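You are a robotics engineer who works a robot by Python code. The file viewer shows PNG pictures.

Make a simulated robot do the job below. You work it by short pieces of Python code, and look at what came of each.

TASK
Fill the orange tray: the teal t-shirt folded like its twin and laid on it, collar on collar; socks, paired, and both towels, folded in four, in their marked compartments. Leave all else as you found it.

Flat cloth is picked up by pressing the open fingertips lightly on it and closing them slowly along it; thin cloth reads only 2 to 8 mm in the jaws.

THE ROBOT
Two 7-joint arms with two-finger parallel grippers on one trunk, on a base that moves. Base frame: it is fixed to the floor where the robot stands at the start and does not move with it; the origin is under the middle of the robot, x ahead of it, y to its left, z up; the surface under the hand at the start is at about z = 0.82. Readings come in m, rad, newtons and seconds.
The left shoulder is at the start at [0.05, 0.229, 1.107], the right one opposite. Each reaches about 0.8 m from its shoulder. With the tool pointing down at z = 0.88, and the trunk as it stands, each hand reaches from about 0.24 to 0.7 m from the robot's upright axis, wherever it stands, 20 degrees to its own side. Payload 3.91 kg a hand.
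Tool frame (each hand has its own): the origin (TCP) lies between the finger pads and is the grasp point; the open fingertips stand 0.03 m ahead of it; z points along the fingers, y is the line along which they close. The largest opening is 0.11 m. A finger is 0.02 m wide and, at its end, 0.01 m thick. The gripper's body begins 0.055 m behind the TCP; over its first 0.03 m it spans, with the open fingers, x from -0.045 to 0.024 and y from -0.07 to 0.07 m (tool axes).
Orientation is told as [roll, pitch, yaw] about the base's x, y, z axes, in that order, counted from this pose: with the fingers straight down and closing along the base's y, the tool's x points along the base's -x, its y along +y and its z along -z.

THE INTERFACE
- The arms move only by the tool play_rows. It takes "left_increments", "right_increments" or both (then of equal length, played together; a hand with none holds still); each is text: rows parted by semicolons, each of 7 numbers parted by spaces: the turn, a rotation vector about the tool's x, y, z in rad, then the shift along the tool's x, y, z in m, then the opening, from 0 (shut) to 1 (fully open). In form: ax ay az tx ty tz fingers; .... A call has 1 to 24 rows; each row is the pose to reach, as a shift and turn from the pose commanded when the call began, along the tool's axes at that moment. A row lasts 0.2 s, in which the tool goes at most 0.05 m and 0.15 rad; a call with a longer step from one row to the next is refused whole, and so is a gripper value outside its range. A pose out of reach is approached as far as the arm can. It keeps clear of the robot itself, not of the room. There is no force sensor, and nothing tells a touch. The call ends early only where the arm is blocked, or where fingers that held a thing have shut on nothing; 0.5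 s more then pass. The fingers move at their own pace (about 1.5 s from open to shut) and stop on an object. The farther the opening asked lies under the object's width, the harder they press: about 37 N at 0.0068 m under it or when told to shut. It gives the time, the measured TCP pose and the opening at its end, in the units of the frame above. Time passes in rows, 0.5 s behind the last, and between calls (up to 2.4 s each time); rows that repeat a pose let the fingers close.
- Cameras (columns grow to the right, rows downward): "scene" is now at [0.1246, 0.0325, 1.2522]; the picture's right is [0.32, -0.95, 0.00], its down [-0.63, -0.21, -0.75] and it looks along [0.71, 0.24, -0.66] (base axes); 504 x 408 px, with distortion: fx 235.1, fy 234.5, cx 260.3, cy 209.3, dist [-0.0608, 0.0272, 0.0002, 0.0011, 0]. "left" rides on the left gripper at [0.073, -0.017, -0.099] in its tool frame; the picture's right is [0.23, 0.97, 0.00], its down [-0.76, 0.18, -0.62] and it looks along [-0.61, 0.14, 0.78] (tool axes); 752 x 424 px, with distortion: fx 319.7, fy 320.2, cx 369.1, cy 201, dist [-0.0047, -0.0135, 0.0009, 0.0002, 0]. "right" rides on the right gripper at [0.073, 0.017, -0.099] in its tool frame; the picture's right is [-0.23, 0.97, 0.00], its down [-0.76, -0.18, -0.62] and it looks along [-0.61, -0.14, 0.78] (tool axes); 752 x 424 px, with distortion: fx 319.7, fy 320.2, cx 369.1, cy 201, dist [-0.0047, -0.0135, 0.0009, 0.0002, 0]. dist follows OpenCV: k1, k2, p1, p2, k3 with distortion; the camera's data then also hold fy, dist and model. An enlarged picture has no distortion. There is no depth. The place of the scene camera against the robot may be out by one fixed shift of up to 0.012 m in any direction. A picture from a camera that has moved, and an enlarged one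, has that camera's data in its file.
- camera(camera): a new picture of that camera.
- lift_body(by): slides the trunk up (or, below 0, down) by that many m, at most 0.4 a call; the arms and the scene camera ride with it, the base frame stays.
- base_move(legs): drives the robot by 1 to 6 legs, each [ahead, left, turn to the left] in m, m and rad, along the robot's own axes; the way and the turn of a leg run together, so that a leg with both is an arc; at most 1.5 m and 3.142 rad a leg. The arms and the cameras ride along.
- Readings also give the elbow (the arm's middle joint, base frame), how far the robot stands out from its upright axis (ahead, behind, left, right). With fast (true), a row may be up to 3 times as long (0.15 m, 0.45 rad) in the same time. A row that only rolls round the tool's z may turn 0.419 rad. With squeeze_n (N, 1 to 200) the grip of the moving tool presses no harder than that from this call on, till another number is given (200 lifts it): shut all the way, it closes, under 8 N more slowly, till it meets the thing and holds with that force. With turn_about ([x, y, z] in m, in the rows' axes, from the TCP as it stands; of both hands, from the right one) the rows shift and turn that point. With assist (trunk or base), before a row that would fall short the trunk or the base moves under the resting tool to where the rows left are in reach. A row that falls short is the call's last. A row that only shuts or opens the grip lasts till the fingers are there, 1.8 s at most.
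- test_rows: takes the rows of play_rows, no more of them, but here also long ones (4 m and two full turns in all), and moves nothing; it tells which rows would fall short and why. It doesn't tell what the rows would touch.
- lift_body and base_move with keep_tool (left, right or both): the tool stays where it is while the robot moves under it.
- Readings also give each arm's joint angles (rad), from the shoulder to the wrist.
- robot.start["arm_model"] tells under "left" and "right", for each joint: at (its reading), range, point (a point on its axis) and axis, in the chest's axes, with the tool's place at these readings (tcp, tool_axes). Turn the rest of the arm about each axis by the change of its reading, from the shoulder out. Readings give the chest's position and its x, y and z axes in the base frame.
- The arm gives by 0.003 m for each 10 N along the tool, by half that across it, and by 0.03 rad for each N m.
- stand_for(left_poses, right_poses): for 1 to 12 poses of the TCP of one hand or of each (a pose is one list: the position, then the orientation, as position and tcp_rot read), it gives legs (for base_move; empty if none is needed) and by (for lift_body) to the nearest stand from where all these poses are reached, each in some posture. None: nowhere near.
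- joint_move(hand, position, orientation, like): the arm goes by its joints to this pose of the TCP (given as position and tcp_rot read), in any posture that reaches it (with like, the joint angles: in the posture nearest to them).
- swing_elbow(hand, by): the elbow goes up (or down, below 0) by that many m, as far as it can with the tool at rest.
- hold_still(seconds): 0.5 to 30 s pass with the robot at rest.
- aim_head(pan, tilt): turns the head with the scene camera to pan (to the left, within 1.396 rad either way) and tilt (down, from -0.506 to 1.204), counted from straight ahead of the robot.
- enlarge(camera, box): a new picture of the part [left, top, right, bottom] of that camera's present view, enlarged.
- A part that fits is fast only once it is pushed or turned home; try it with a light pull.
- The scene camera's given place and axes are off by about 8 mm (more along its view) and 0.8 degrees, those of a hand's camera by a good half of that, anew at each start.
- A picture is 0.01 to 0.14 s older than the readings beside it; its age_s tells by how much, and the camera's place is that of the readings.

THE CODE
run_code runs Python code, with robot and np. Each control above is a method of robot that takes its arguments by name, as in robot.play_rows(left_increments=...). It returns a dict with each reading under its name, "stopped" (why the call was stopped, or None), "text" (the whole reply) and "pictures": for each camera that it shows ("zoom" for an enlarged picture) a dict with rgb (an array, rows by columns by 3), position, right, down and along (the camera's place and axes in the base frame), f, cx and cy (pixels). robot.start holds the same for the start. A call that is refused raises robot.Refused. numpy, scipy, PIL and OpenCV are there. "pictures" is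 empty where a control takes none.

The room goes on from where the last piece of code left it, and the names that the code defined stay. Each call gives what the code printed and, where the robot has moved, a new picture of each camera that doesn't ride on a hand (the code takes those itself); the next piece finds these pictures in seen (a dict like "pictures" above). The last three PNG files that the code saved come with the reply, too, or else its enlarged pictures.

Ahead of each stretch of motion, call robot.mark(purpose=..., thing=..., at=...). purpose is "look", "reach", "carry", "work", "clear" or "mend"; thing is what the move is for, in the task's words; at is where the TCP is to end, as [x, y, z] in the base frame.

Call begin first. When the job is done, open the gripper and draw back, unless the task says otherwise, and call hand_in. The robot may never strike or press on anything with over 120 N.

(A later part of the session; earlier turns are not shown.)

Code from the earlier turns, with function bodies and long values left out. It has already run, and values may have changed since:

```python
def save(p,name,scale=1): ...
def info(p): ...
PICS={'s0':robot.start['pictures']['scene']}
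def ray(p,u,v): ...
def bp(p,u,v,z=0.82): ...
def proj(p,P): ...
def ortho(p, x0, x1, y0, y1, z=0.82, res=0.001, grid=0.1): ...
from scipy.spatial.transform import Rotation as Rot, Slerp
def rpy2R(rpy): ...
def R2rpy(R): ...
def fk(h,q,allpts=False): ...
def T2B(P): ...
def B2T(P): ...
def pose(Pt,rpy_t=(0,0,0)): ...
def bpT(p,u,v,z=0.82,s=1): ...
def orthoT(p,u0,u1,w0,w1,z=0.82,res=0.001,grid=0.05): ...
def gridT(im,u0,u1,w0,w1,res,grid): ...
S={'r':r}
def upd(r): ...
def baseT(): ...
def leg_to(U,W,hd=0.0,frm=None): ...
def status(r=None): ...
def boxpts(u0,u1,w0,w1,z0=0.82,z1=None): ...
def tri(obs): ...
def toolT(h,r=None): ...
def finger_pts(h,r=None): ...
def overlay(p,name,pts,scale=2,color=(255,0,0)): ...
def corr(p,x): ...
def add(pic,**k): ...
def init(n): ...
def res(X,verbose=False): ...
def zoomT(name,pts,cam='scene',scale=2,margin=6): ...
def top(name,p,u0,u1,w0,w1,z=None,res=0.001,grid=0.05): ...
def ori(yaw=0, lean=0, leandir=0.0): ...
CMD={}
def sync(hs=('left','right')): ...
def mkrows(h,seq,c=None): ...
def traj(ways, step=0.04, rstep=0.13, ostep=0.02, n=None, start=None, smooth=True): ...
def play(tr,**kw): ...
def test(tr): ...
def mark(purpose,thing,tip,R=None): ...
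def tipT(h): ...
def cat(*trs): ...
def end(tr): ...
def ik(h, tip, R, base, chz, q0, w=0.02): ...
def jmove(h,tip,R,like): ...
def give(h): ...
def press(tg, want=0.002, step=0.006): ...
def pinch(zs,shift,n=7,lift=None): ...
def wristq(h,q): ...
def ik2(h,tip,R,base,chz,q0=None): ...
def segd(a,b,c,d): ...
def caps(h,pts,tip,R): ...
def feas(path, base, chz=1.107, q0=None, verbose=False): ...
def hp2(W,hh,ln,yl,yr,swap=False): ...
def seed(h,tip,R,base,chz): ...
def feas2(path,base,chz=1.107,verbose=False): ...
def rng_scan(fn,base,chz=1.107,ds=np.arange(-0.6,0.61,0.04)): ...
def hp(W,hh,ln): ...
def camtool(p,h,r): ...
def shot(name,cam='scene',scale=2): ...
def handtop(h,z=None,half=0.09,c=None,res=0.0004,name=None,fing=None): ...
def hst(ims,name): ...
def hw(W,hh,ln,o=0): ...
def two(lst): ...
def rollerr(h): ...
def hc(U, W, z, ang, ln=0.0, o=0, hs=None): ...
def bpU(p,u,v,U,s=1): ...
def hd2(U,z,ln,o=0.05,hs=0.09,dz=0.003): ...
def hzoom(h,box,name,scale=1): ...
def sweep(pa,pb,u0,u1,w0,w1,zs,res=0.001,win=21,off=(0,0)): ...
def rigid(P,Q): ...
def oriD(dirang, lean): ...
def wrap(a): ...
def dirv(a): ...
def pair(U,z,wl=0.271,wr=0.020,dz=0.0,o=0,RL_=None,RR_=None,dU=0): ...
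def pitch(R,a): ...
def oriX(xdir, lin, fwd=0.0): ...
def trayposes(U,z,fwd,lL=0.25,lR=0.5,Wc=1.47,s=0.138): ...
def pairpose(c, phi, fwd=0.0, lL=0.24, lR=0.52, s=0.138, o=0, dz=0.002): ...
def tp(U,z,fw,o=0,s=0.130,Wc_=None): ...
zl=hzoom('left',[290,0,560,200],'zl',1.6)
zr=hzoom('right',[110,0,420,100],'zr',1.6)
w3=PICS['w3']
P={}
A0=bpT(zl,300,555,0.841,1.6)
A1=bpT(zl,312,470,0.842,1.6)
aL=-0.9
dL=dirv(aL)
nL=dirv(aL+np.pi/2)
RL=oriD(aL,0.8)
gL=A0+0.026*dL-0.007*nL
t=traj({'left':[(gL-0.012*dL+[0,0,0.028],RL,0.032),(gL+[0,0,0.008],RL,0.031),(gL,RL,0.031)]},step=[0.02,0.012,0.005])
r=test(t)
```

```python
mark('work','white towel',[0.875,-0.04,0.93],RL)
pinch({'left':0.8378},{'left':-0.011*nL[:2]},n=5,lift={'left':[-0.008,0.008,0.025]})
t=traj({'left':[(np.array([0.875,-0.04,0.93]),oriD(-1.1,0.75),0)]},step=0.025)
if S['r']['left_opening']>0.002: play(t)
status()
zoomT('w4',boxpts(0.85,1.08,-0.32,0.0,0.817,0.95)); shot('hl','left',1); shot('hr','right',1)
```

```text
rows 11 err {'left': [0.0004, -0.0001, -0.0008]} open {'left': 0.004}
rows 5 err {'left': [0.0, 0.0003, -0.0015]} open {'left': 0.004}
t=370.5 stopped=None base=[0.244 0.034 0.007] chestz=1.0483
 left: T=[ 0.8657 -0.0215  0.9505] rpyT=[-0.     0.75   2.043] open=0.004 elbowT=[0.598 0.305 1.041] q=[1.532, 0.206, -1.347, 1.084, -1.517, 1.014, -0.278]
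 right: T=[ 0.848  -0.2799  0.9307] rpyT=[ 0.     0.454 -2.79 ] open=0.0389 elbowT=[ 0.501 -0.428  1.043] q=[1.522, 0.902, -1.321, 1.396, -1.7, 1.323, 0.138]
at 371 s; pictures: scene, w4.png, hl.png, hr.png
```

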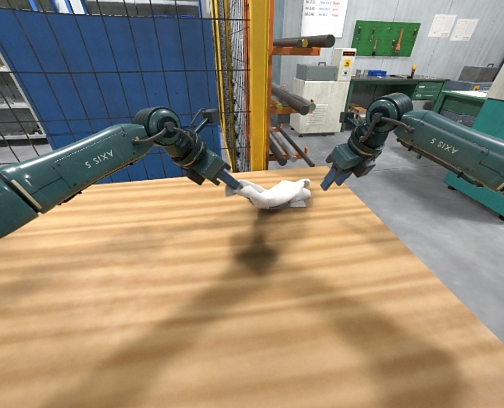

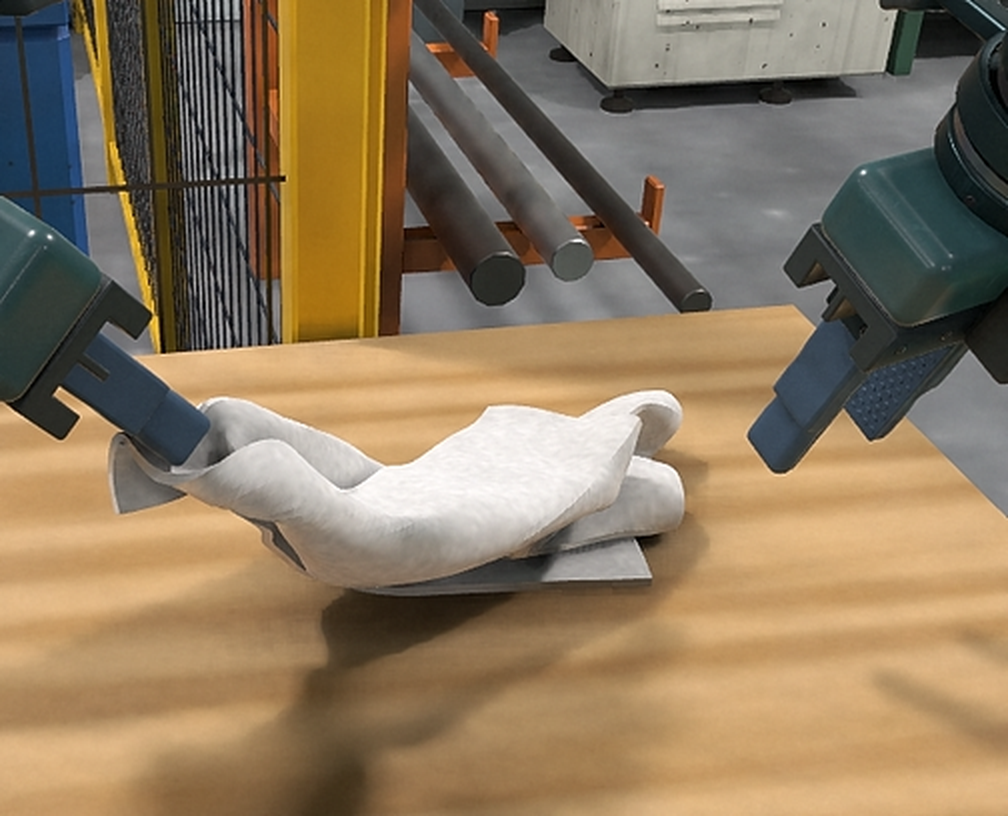

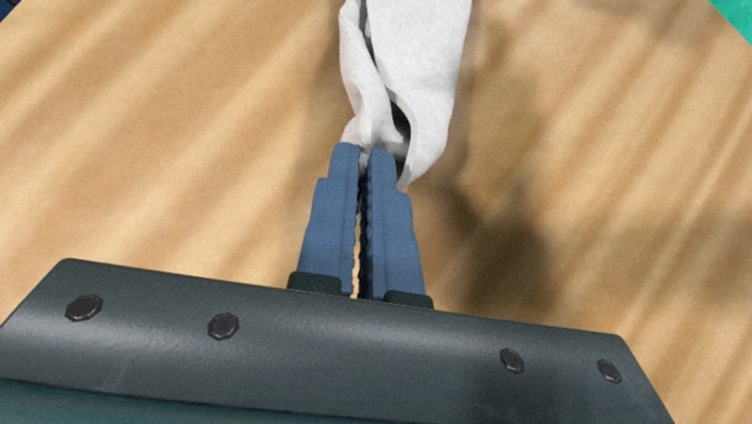

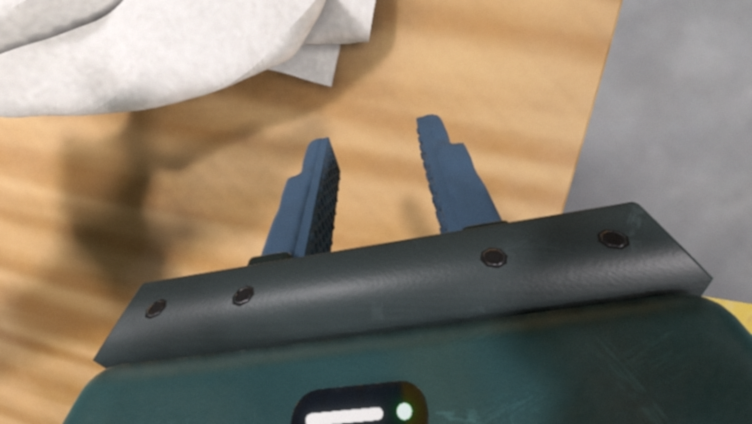

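```python
zr=hzoom('right',[230,0,410,100],'zr',0)
top('a',zr,0.86,0.97,-0.29,-0.13,z=0.821,res=0.0002,grid=0.01)
w5=zoomT('w5',boxpts(0.88,0.96,-0.27,-0.15,0.817,0.86))
```

```text
at 371 s; pictures: a.png, w5.png
```

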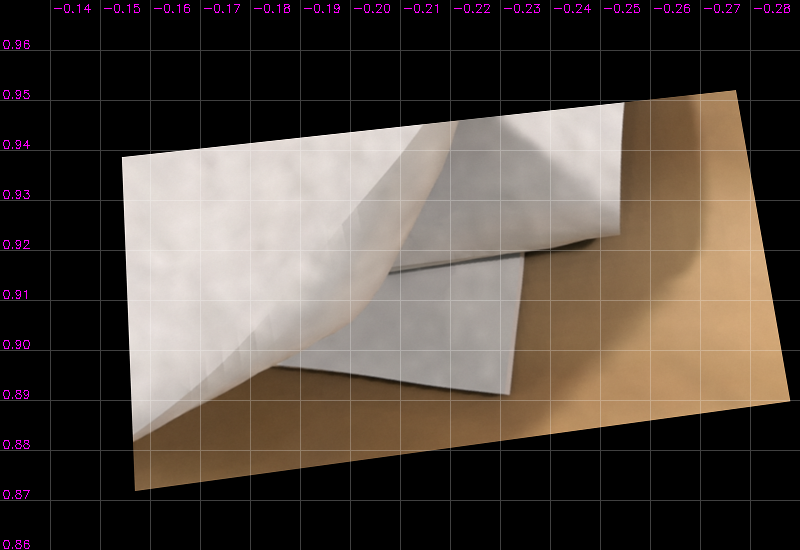

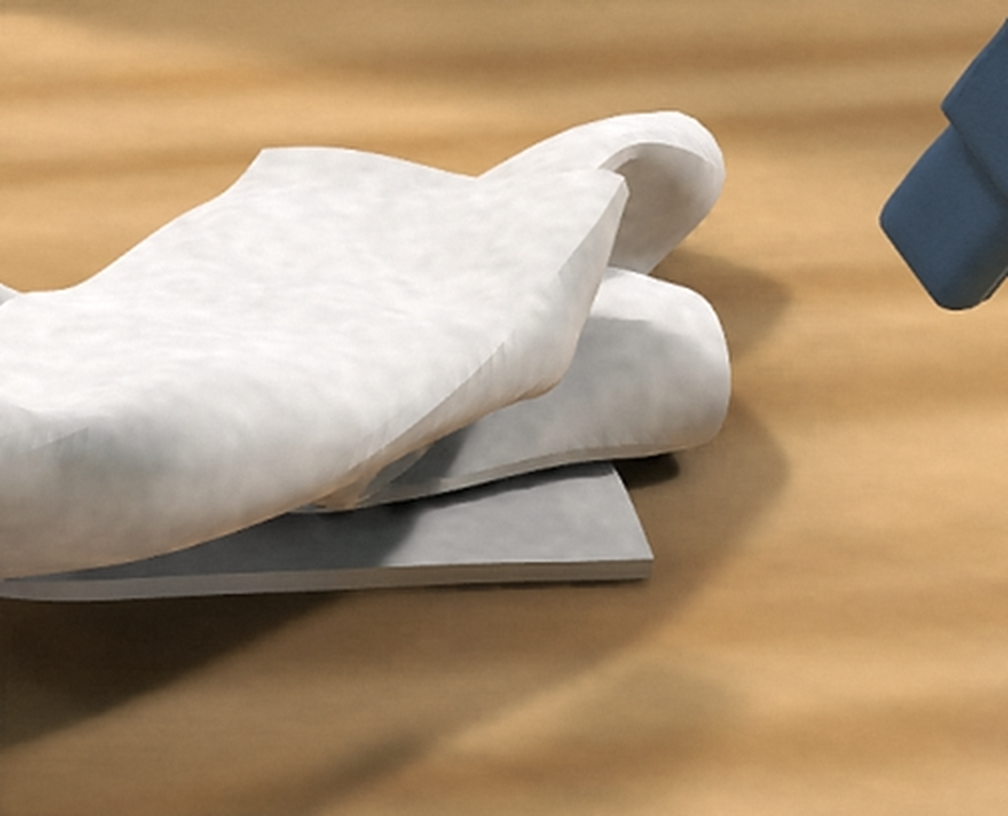

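```python
aR=1.45; dR=dirv(aR); nR=dirv(aR-np.pi/2)   # nR points away from the robot
def oriP(a,lin,fw): return Rot.from_rotvec(-fw*dirv(a)).as_matrix()@oriD(a,lin)
RR=oriP(aR,0.35,0.15); print(RR[:,2].round(2))
gR=np.array([0.9045,-0.209,0.8245])
t=traj({'right':[(gR+[-0.022,-0.035,0.04],oriP(1.2,0.38,0.12),0.012),(gR+[-0.003,-0.006,0.012],RR,0.002),(gR,RR,0.002)]},step=[0.03,0.02,0.005])
r=test(t)
if 'every row' in r['text']:
    mark('reach','white towel',gR,RR); play(t); print(tipT('right'),give('right'))
    hzoom('right',[250,30,500,200],'zr',1.5); zoomT('w5',boxpts(0.88,0.96,-0.27,-0.15,0.817,0.86))
```

```text
[ 0.18  0.32 -0.93]
test 12 : every row is in reach
rows 12 err {'right': [0.0002, 0.0008, 0.0004]} open {'right': 0.0}
[ 0.9047468  -0.20820276  0.82491385] 0.00041385116584524706
at 374 s; pictures: scene, zr.png, w5.png
```

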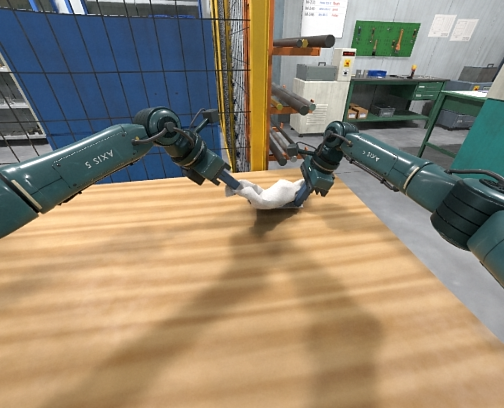

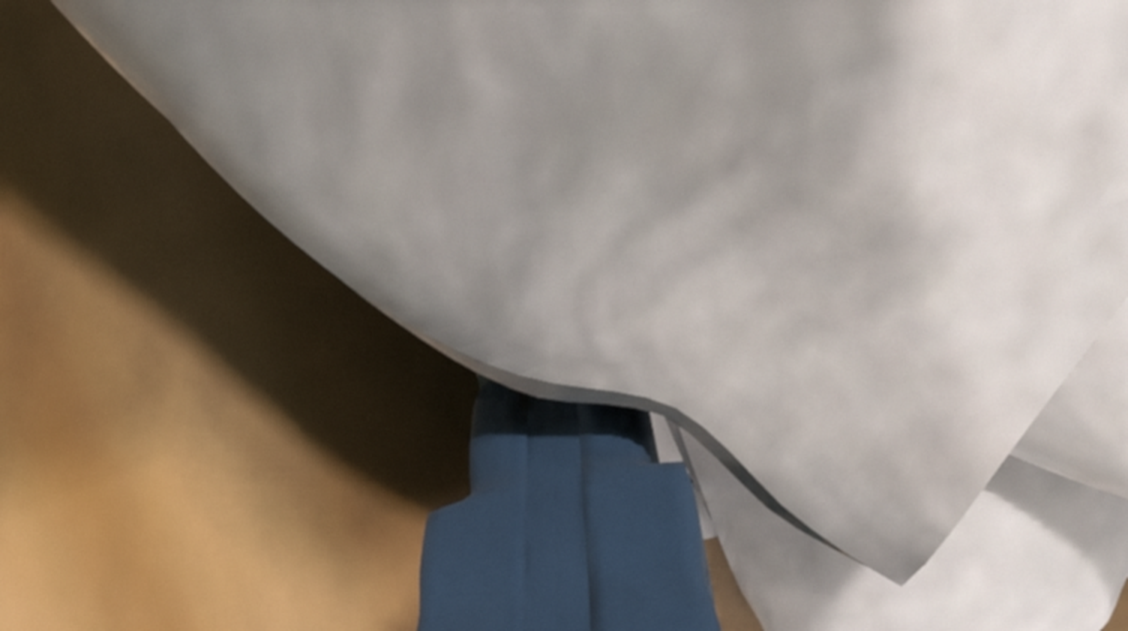

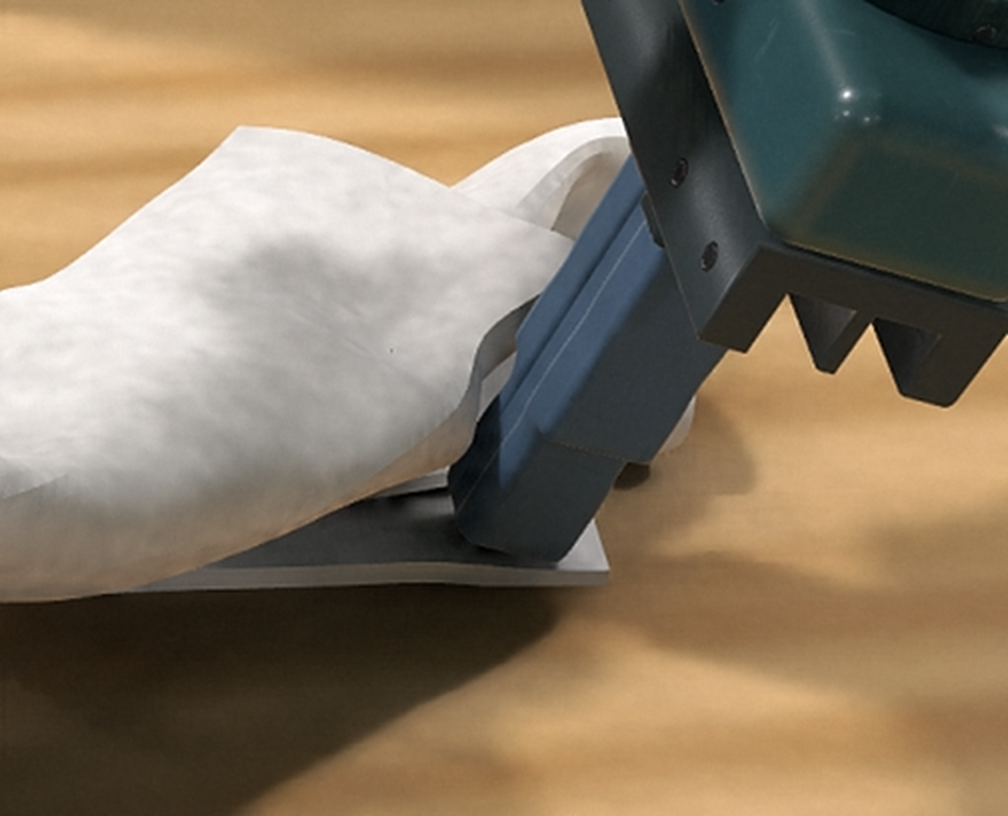

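```python
RR2=oriP(aR,0.35,0.07)
t=traj({'right':[(np.array([0.9045,-0.209,0.8222]),RR,0),(np.array([0.855,-0.214,0.8215]),RR2,0)]},step=[0.004,0.011])
r=test(t)
if 'every row' in r['text']:
    mark('work','white towel',[0.855,-0.214,0.8215],RR2); play(t); print(tipT('right'),give('right'))
    hzoom('right',[250,30,500,200],'zr',1.5); zoomT('w5',boxpts(0.83,0.95,-0.27,-0.13,0.817,0.86))
```

```text
test 5 : every row is in reach
rows 5 err {'right': [0.0011, 0.0009, 0.0026]} open {'right': 0.0}
[ 0.85605162 -0.213127    0.82410327] 0.002603272345465091
at 376 s; pictures: scene, zr.png, w5.png
```

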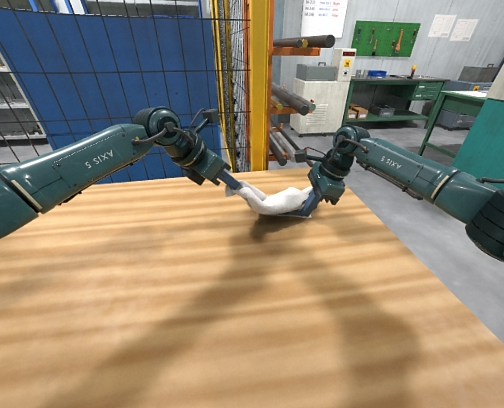

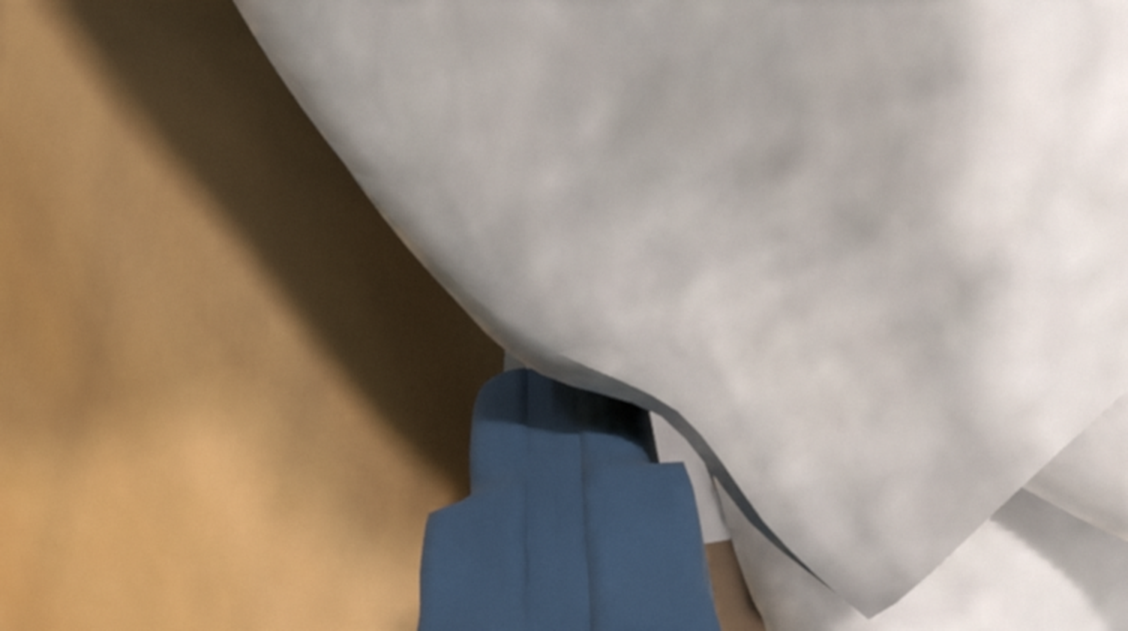

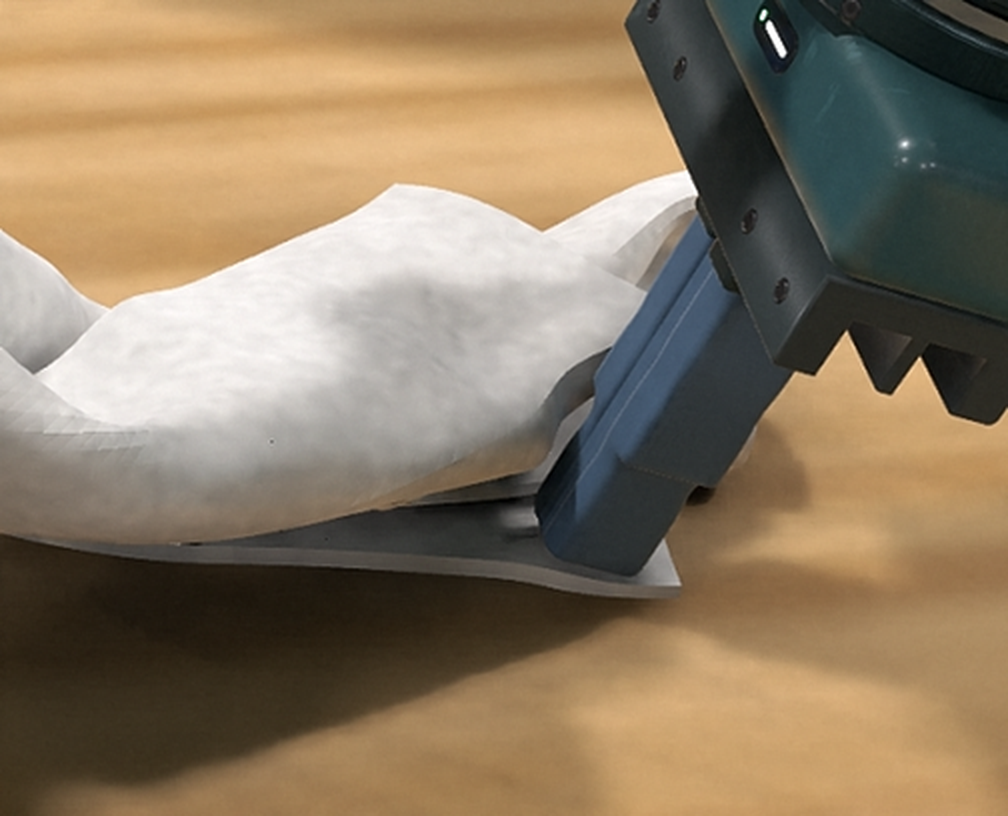

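```python
c=CMD['right'][0].copy(); RR3=oriP(aR,0.35,0.04)
t=traj({'right':[(c+0.019*nR+[0,0.002,0.0005],RR3,0.038)]},n=6)
play(t); print(tipT('right'),give('right'),rollerr('right'))
hzoom('right',[250,30,500,200],'zr',1.5); zoomT('w5',boxpts(0.83,0.95,-0.27,-0.13,0.817,0.86))
```

```text
rows 6 err {'right': [-0.0008, 0.0008, 0.0025]} open {'right': 0.0385}
[ 0.87309437 -0.21352253  0.82447232] 0.002472323338703397 [0.0035 0.0021 0.0049]
at 377 s; pictures: scene, zr.png, w5.png
```

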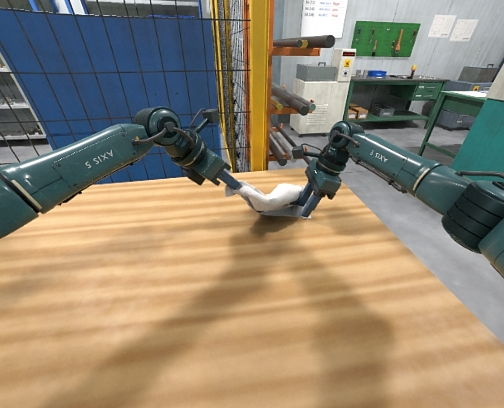

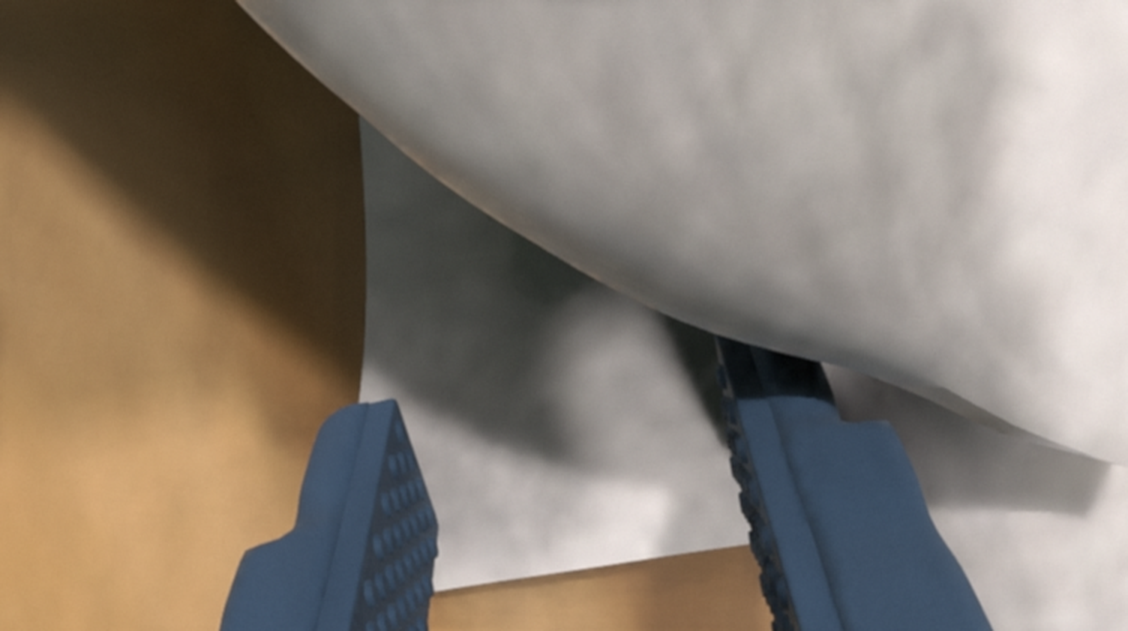

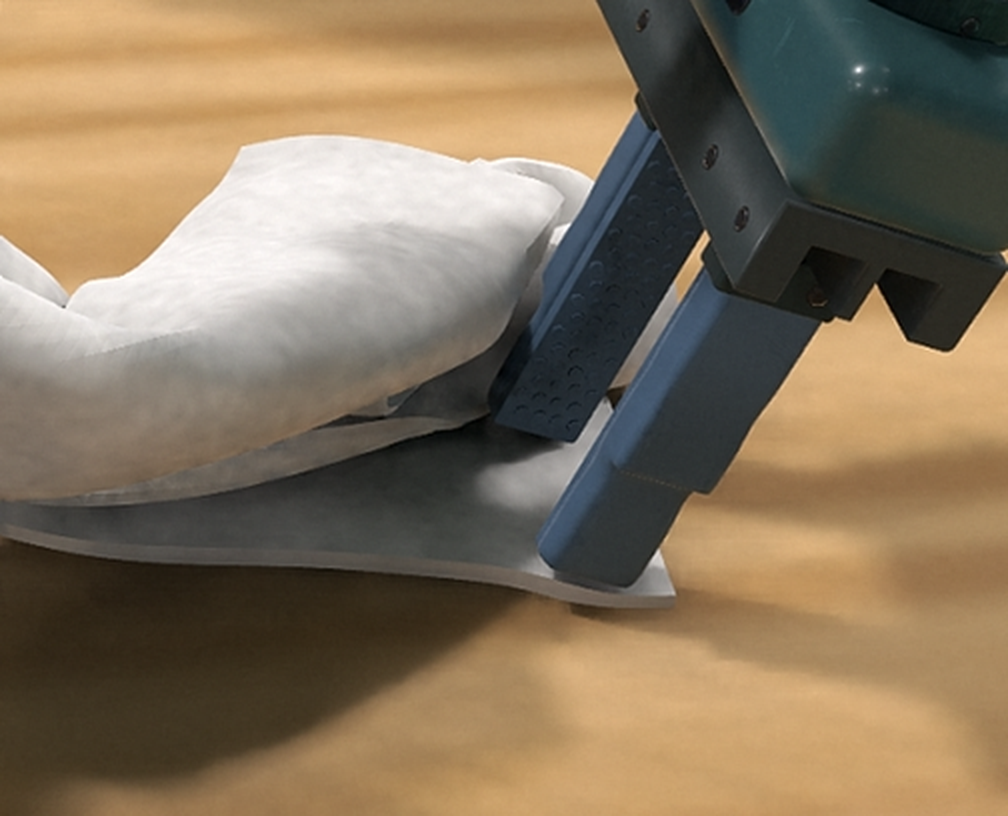

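```python
RR=oriP(aR,0.35,0.0)
c=CMD['right'][0].copy()
t0=traj({'right':[(np.array([c[0],c[1],0.8208]),RR,0.038)]},n=2)
E=end(t0); t1=traj({'right':[(E['right'][0]-0.008*nR,RR,0)]},n=7,start=E)
E=end(t1); t2=traj({'right':[E['right']]},n=1,start=E)
t3=traj({'right':[(E['right'][0]+[-0.02,-0.003,0.035],RR,0)]},step=0.014,start=E)
play(cat(t0,t1,t2,t3)); status()
hzoom('right',[250,30,500,200],'zr',1.5); zoomT('w5',boxpts(0.80,1.0,-0.29,0.0,0.817,0.95))
```

```text
rows 13 err {'right': [-0.0001, -0.0001, -0.0014]} open {'right': 0.005}
t=380.2 stopped=None base=[0.244 0.034 0.007] chestz=1.0481
 left: T=[ 0.866  -0.0216  0.9506] rpyT=[-2.000e-03  7.510e-01  2.045e+00] open=0.004 elbowT=[0.599 0.305 1.041] q=[1.532, 0.204, -1.347, 1.082, -1.517, 1.014, -0.278]
 right: T=[ 0.8445 -0.2267  0.8826] rpyT=[ 0.003  0.352 -1.689] open=0.005 elbowT=[ 0.549 -0.372  1.025] q=[1.457, 0.661, -1.288, 1.021, -1.445, 1.543, -1.098]
at 380 s; pictures: scene, zr.png, w5.png
```

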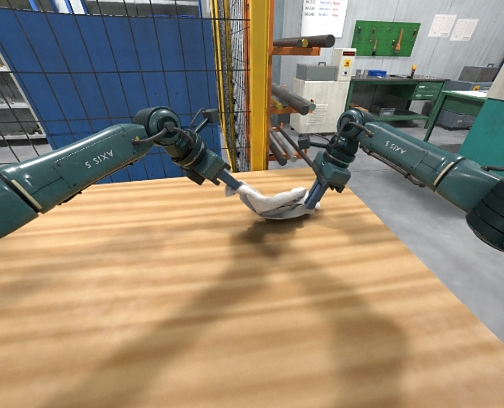

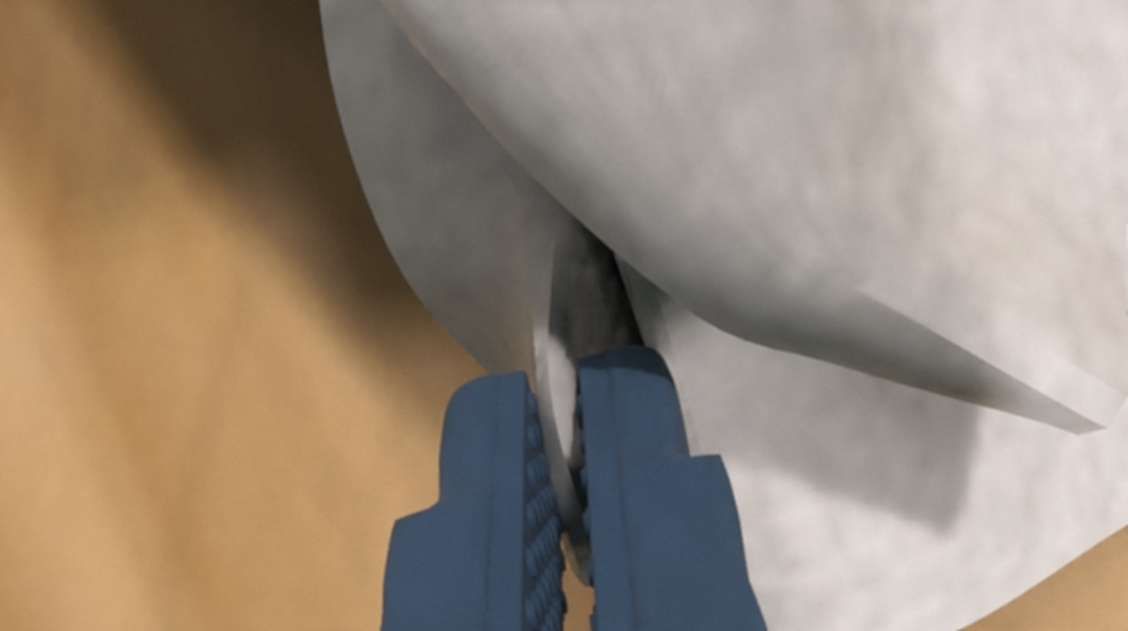

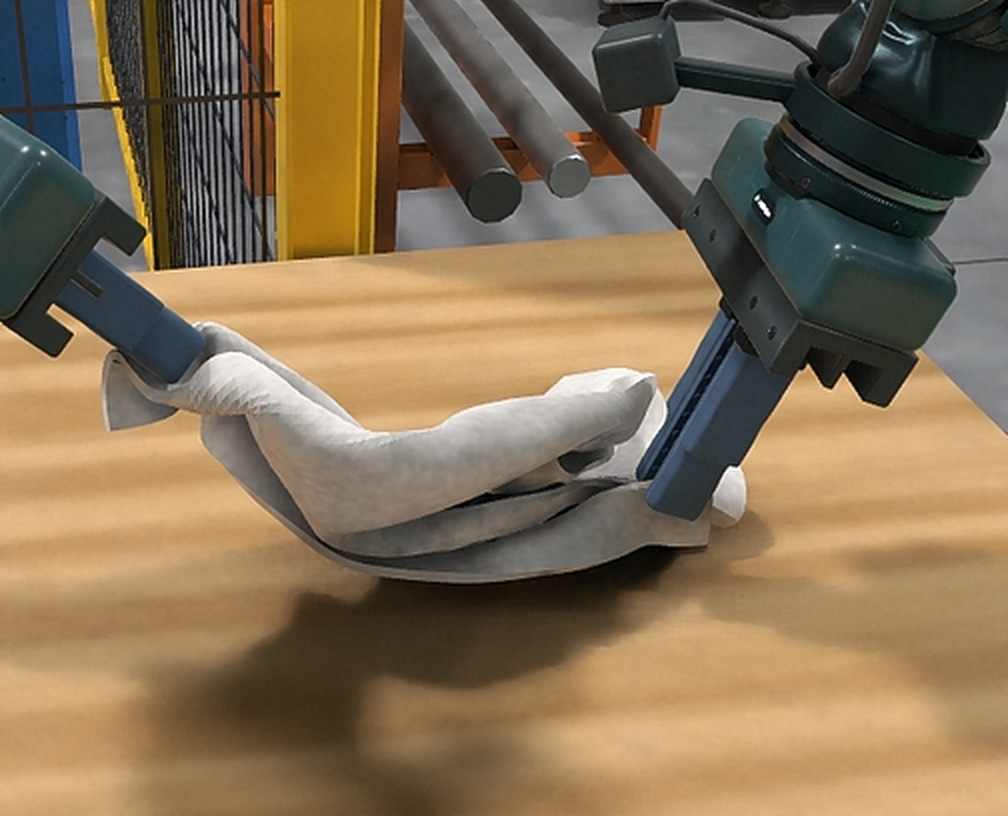

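```python
ways=[((np.array([0.85,-0.02,0.965]),oriD(-1.3,0.74),0),(np.array([0.815,-0.225,0.925]),oriD(1.5,0.38),0)),
      ((np.array([0.79,0.035,1.03]),oriD(-1.5,0.72),0),(np.array([0.78,-0.19,1.02]),oriD(1.55,0.42),0)),
      ((np.array([0.77,0.09,1.13]),oriD(-np.pi/2,0.7),0),(np.array([0.77,-0.145,1.13]),oriD(np.pi/2,0.45),0))]
t=traj(two(ways),step=0.028,rstep=0.1)
r=test(t)
if 'every row' in r['text']:
    mark('work','white towel',*ways[-1][0][:2]); play(t); status()
    shot('s107','scene',2); shot('hl','left',1); shot('hr','right',1)
```

```text
test 11 : every row is in reach
rows 11 err {'left': [0.0006, -0.0008, -0.0004], 'right': [-0.0001, 0.0005, -0.0012]} open {'left': 0.0036, 'right': 0.005}
t=383.1 stopped=None base=[0.244 0.034 0.007] chestz=1.0477
 left: T=[0.7705 0.1085 1.1525] rpyT=[0.    0.7   1.572] open=0.0036 elbowT=[0.569 0.374 1.126] q=[1.815, 0.431, -1.096, 1.1, -1.112, 1.67, -0.679]
 right: T=[ 0.77   -0.1575  1.1559] rpyT=[-0.002  0.447 -1.569] open=0.005 elbowT=[ 0.543 -0.343  1.159] q=[1.97, 0.552, -1.292, 0.997, -1.119, 1.906, -0.874]
at 384 s; pictures: scene, s107.png, hl.png, hr.png
```

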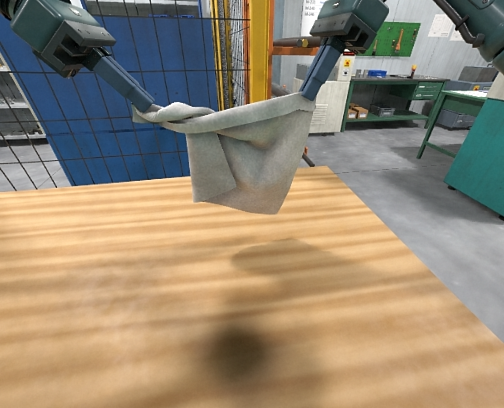

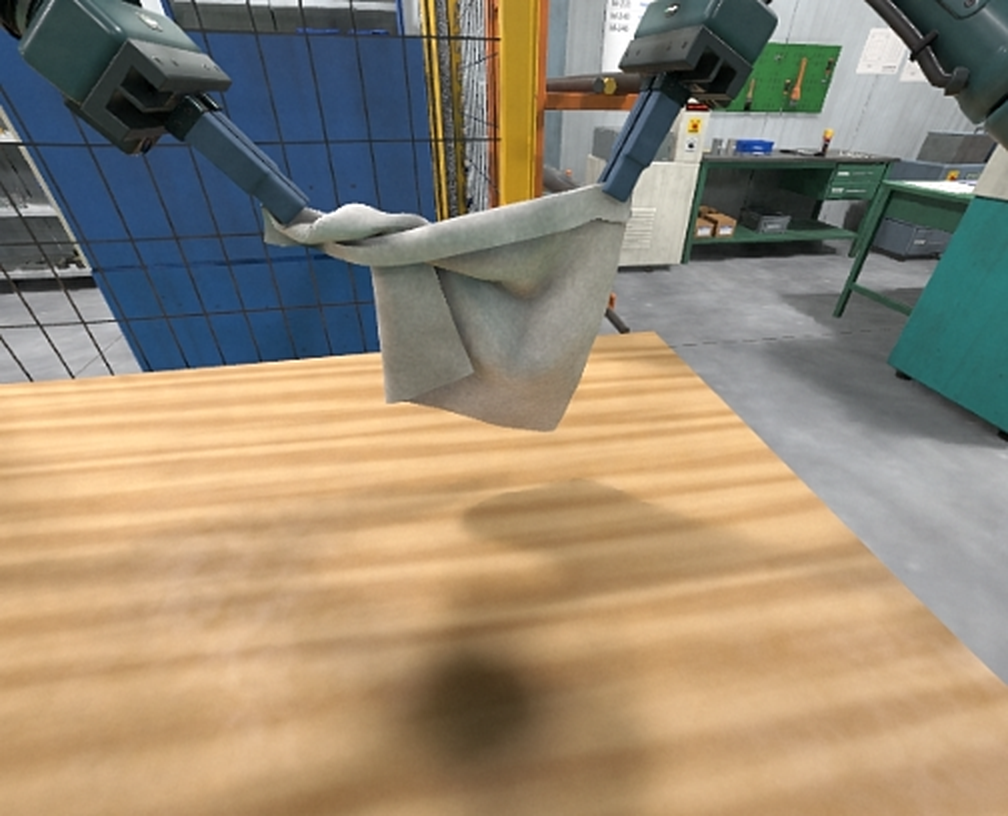

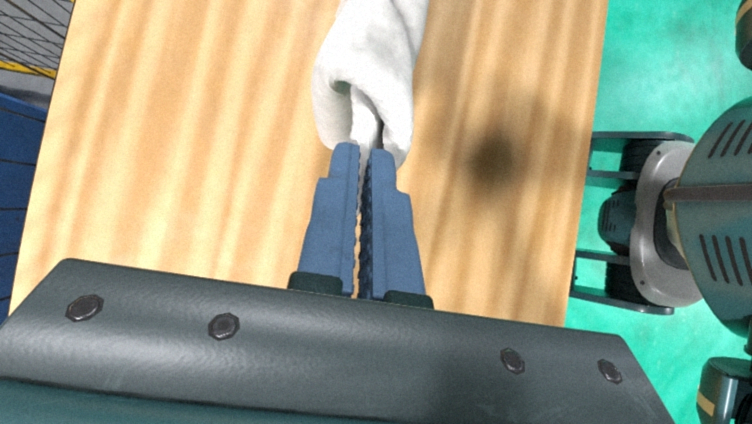

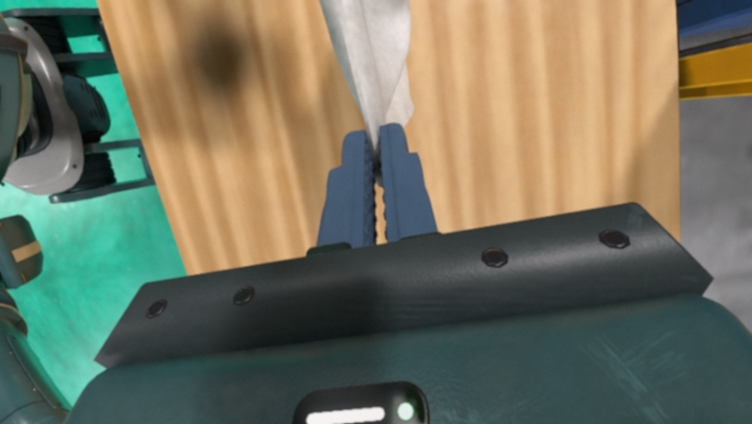

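```python
zoomT('a',boxpts(0.75,0.80,-0.17,0.12,0.90,1.15))
zoomT('b',boxpts(0.75,0.80,-0.04,0.12,1.05,1.15))
hzoom('left',[260,0,480,190],'c',1.3)
```

```text
at 384 s; pictures: a.png, b.png, c.png
```

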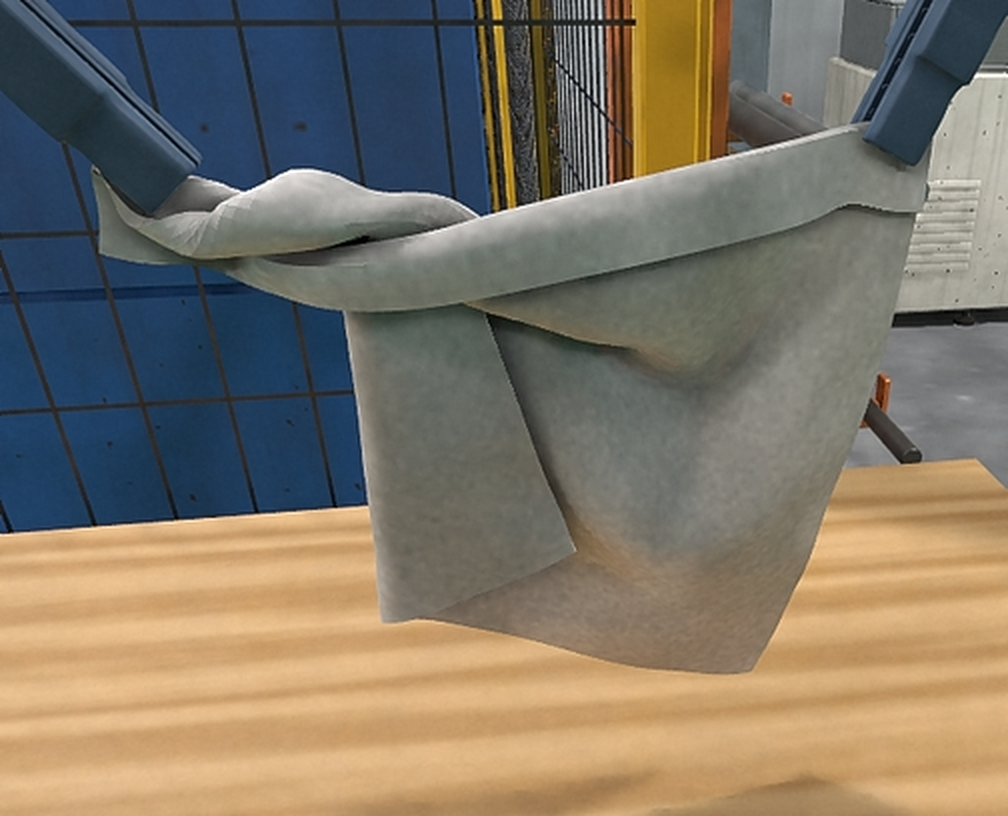

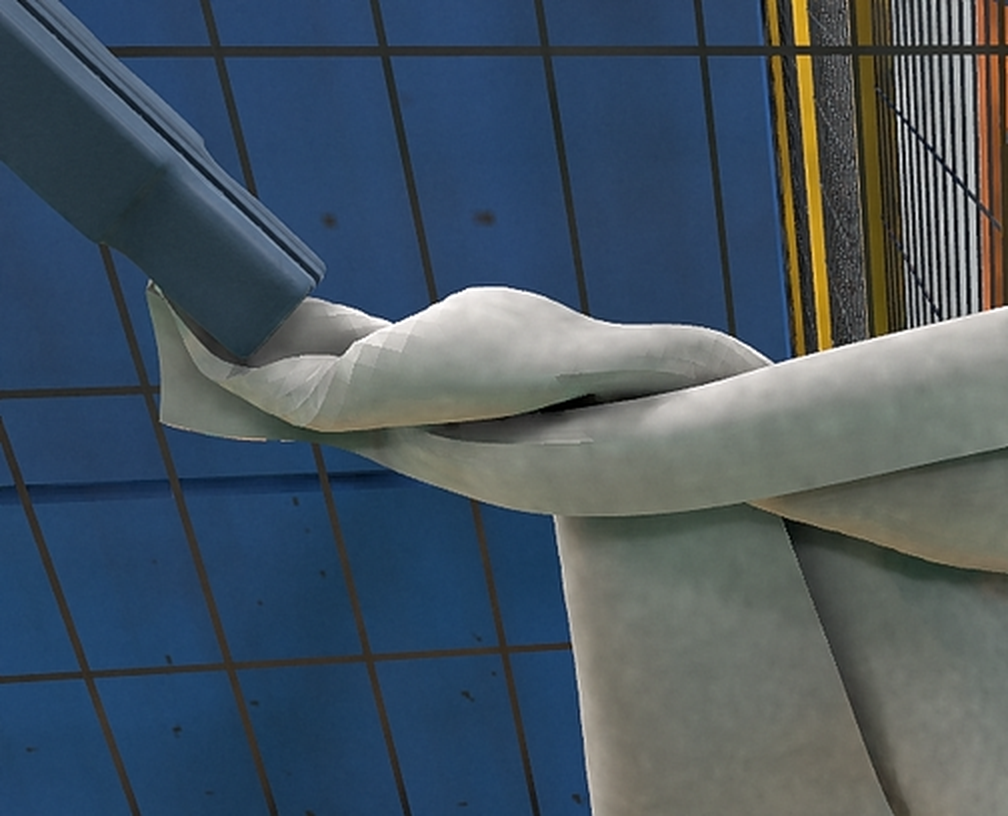

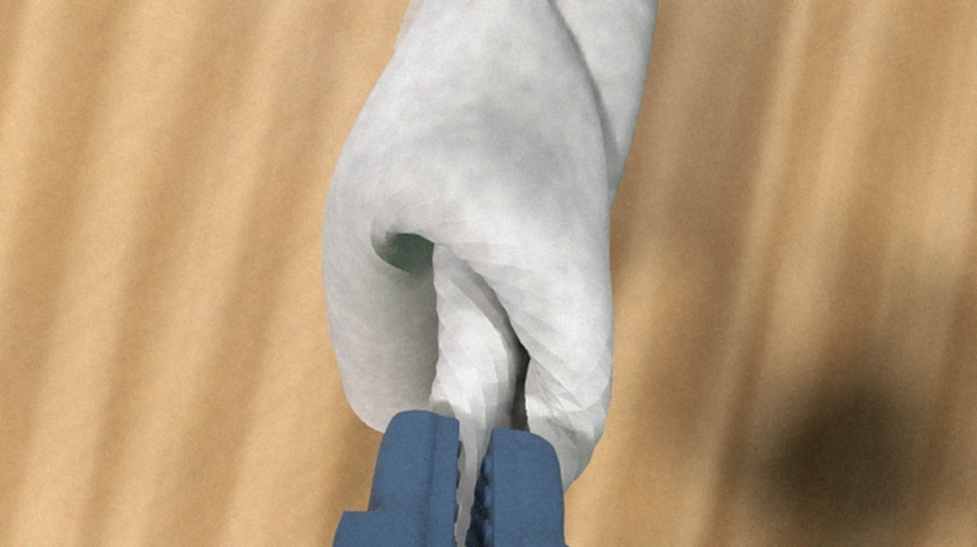

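```python
mark('mend','white towel',[0.77,0.15,1.04],oriD(-np.pi/2,1.45))
upd(robot.lift_body(by=0.14)); sync()
zt=CMD['right'][0][2]; RR=oriD(np.pi/2,0.45); print(zt)
def arc(a,rw,lean,o,r=0.225): return ((np.array([0.77,rw+r*np.cos(a),zt-r*np.sin(a)]),oriD(-np.pi/2,lean),o),(np.array([0.77,rw,zt]),RR,0))
ways=[arc(0.35,-0.125,0.95,0),arc(0.7,-0.09,1.2,0),arc(1.0,-0.07,1.4,0),arc(1.02,-0.07,1.42,0.025),
      ((np.array([0.77,0.15,1.04]),oriD(-np.pi/2,1.45),0.045),(np.array([0.77,-0.07,zt]),RR,0))]
t=traj(two(ways),step=0.035,rstep=0.12,ostep=0.012)
print(feas2([{h:t[h][i][:2] for h in t} for i in range(len(t['left']))],baseT(),1.188))
r=test(t)
if 'every row' in r['text']:
    play(t); status()
    shot('s108','scene',2); shot('hl','left',1); shot('hr','right',1)
```

```text
1.2678476157551963
(np.float64(0.0002), np.float64(0.18), np.float64(0.187))
test 13 : every row is in reach
rows 13 err {'left': [-0.0006, 0.0006, 0.0018], 'right': [0.0003, -0.0004, 0.0015]} open {'left': 0.0446, 'right': 0.005}
t=390.1 stopped=None base=[0.244 0.034 0.007] chestz=1.1866
 left: T=[0.7694 0.1804 1.0455] rpyT=[0.045 1.447 1.615] open=0.0446 elbowT=[0.483 0.457 1.042] q=[0.867, 0.728, -0.77, 1.33, -0.737, 1.243, -1.389]
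 right: T=[ 0.7702 -0.0836  1.2963] rpyT=[ 0.002  0.455 -1.57 ] open=0.005 elbowT=[ 0.558 -0.307  1.304] q=[1.969, 0.421, -1.286, 1.0, -1.115, 1.826, -0.759]
at 392 s; pictures: scene, s108.png, hl.png, hr.png
```

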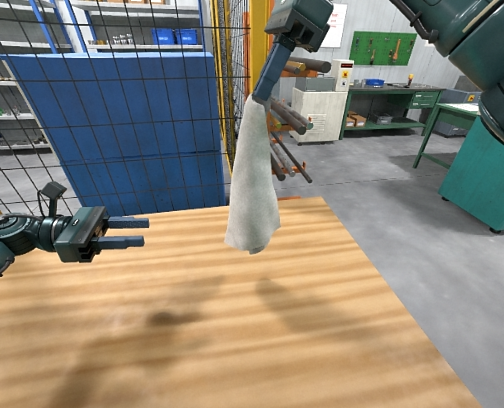

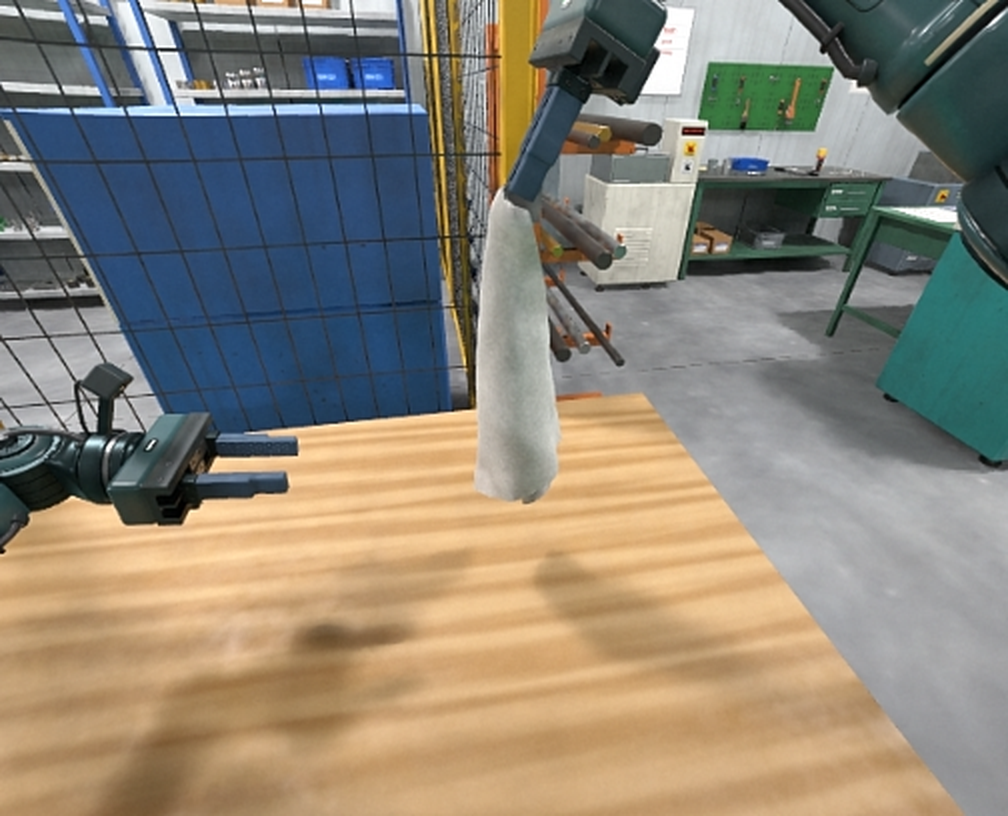

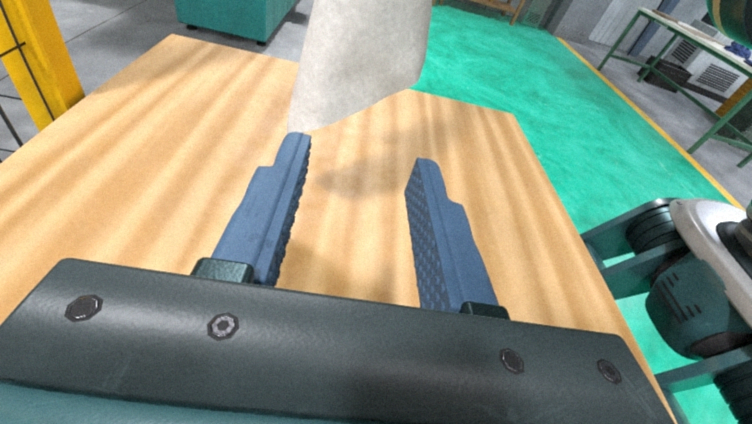

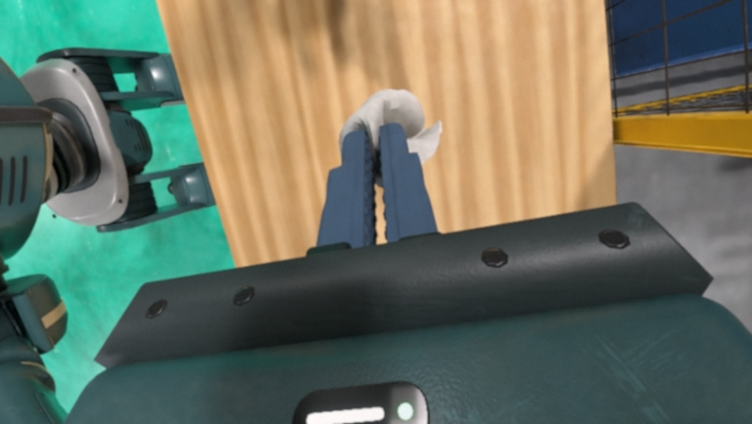

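```python
w6=zoomT('w6',boxpts(0.72,0.86,-0.14,0.0,0.9,1.1))
zl=hzoom('left',[250,0,480,150],'zl',1.3); zr=hzoom('right',[315,70,465,190],'zr',1.3)
```

```text
at 396 s; pictures: w6.png, zl.png, zr.png
```

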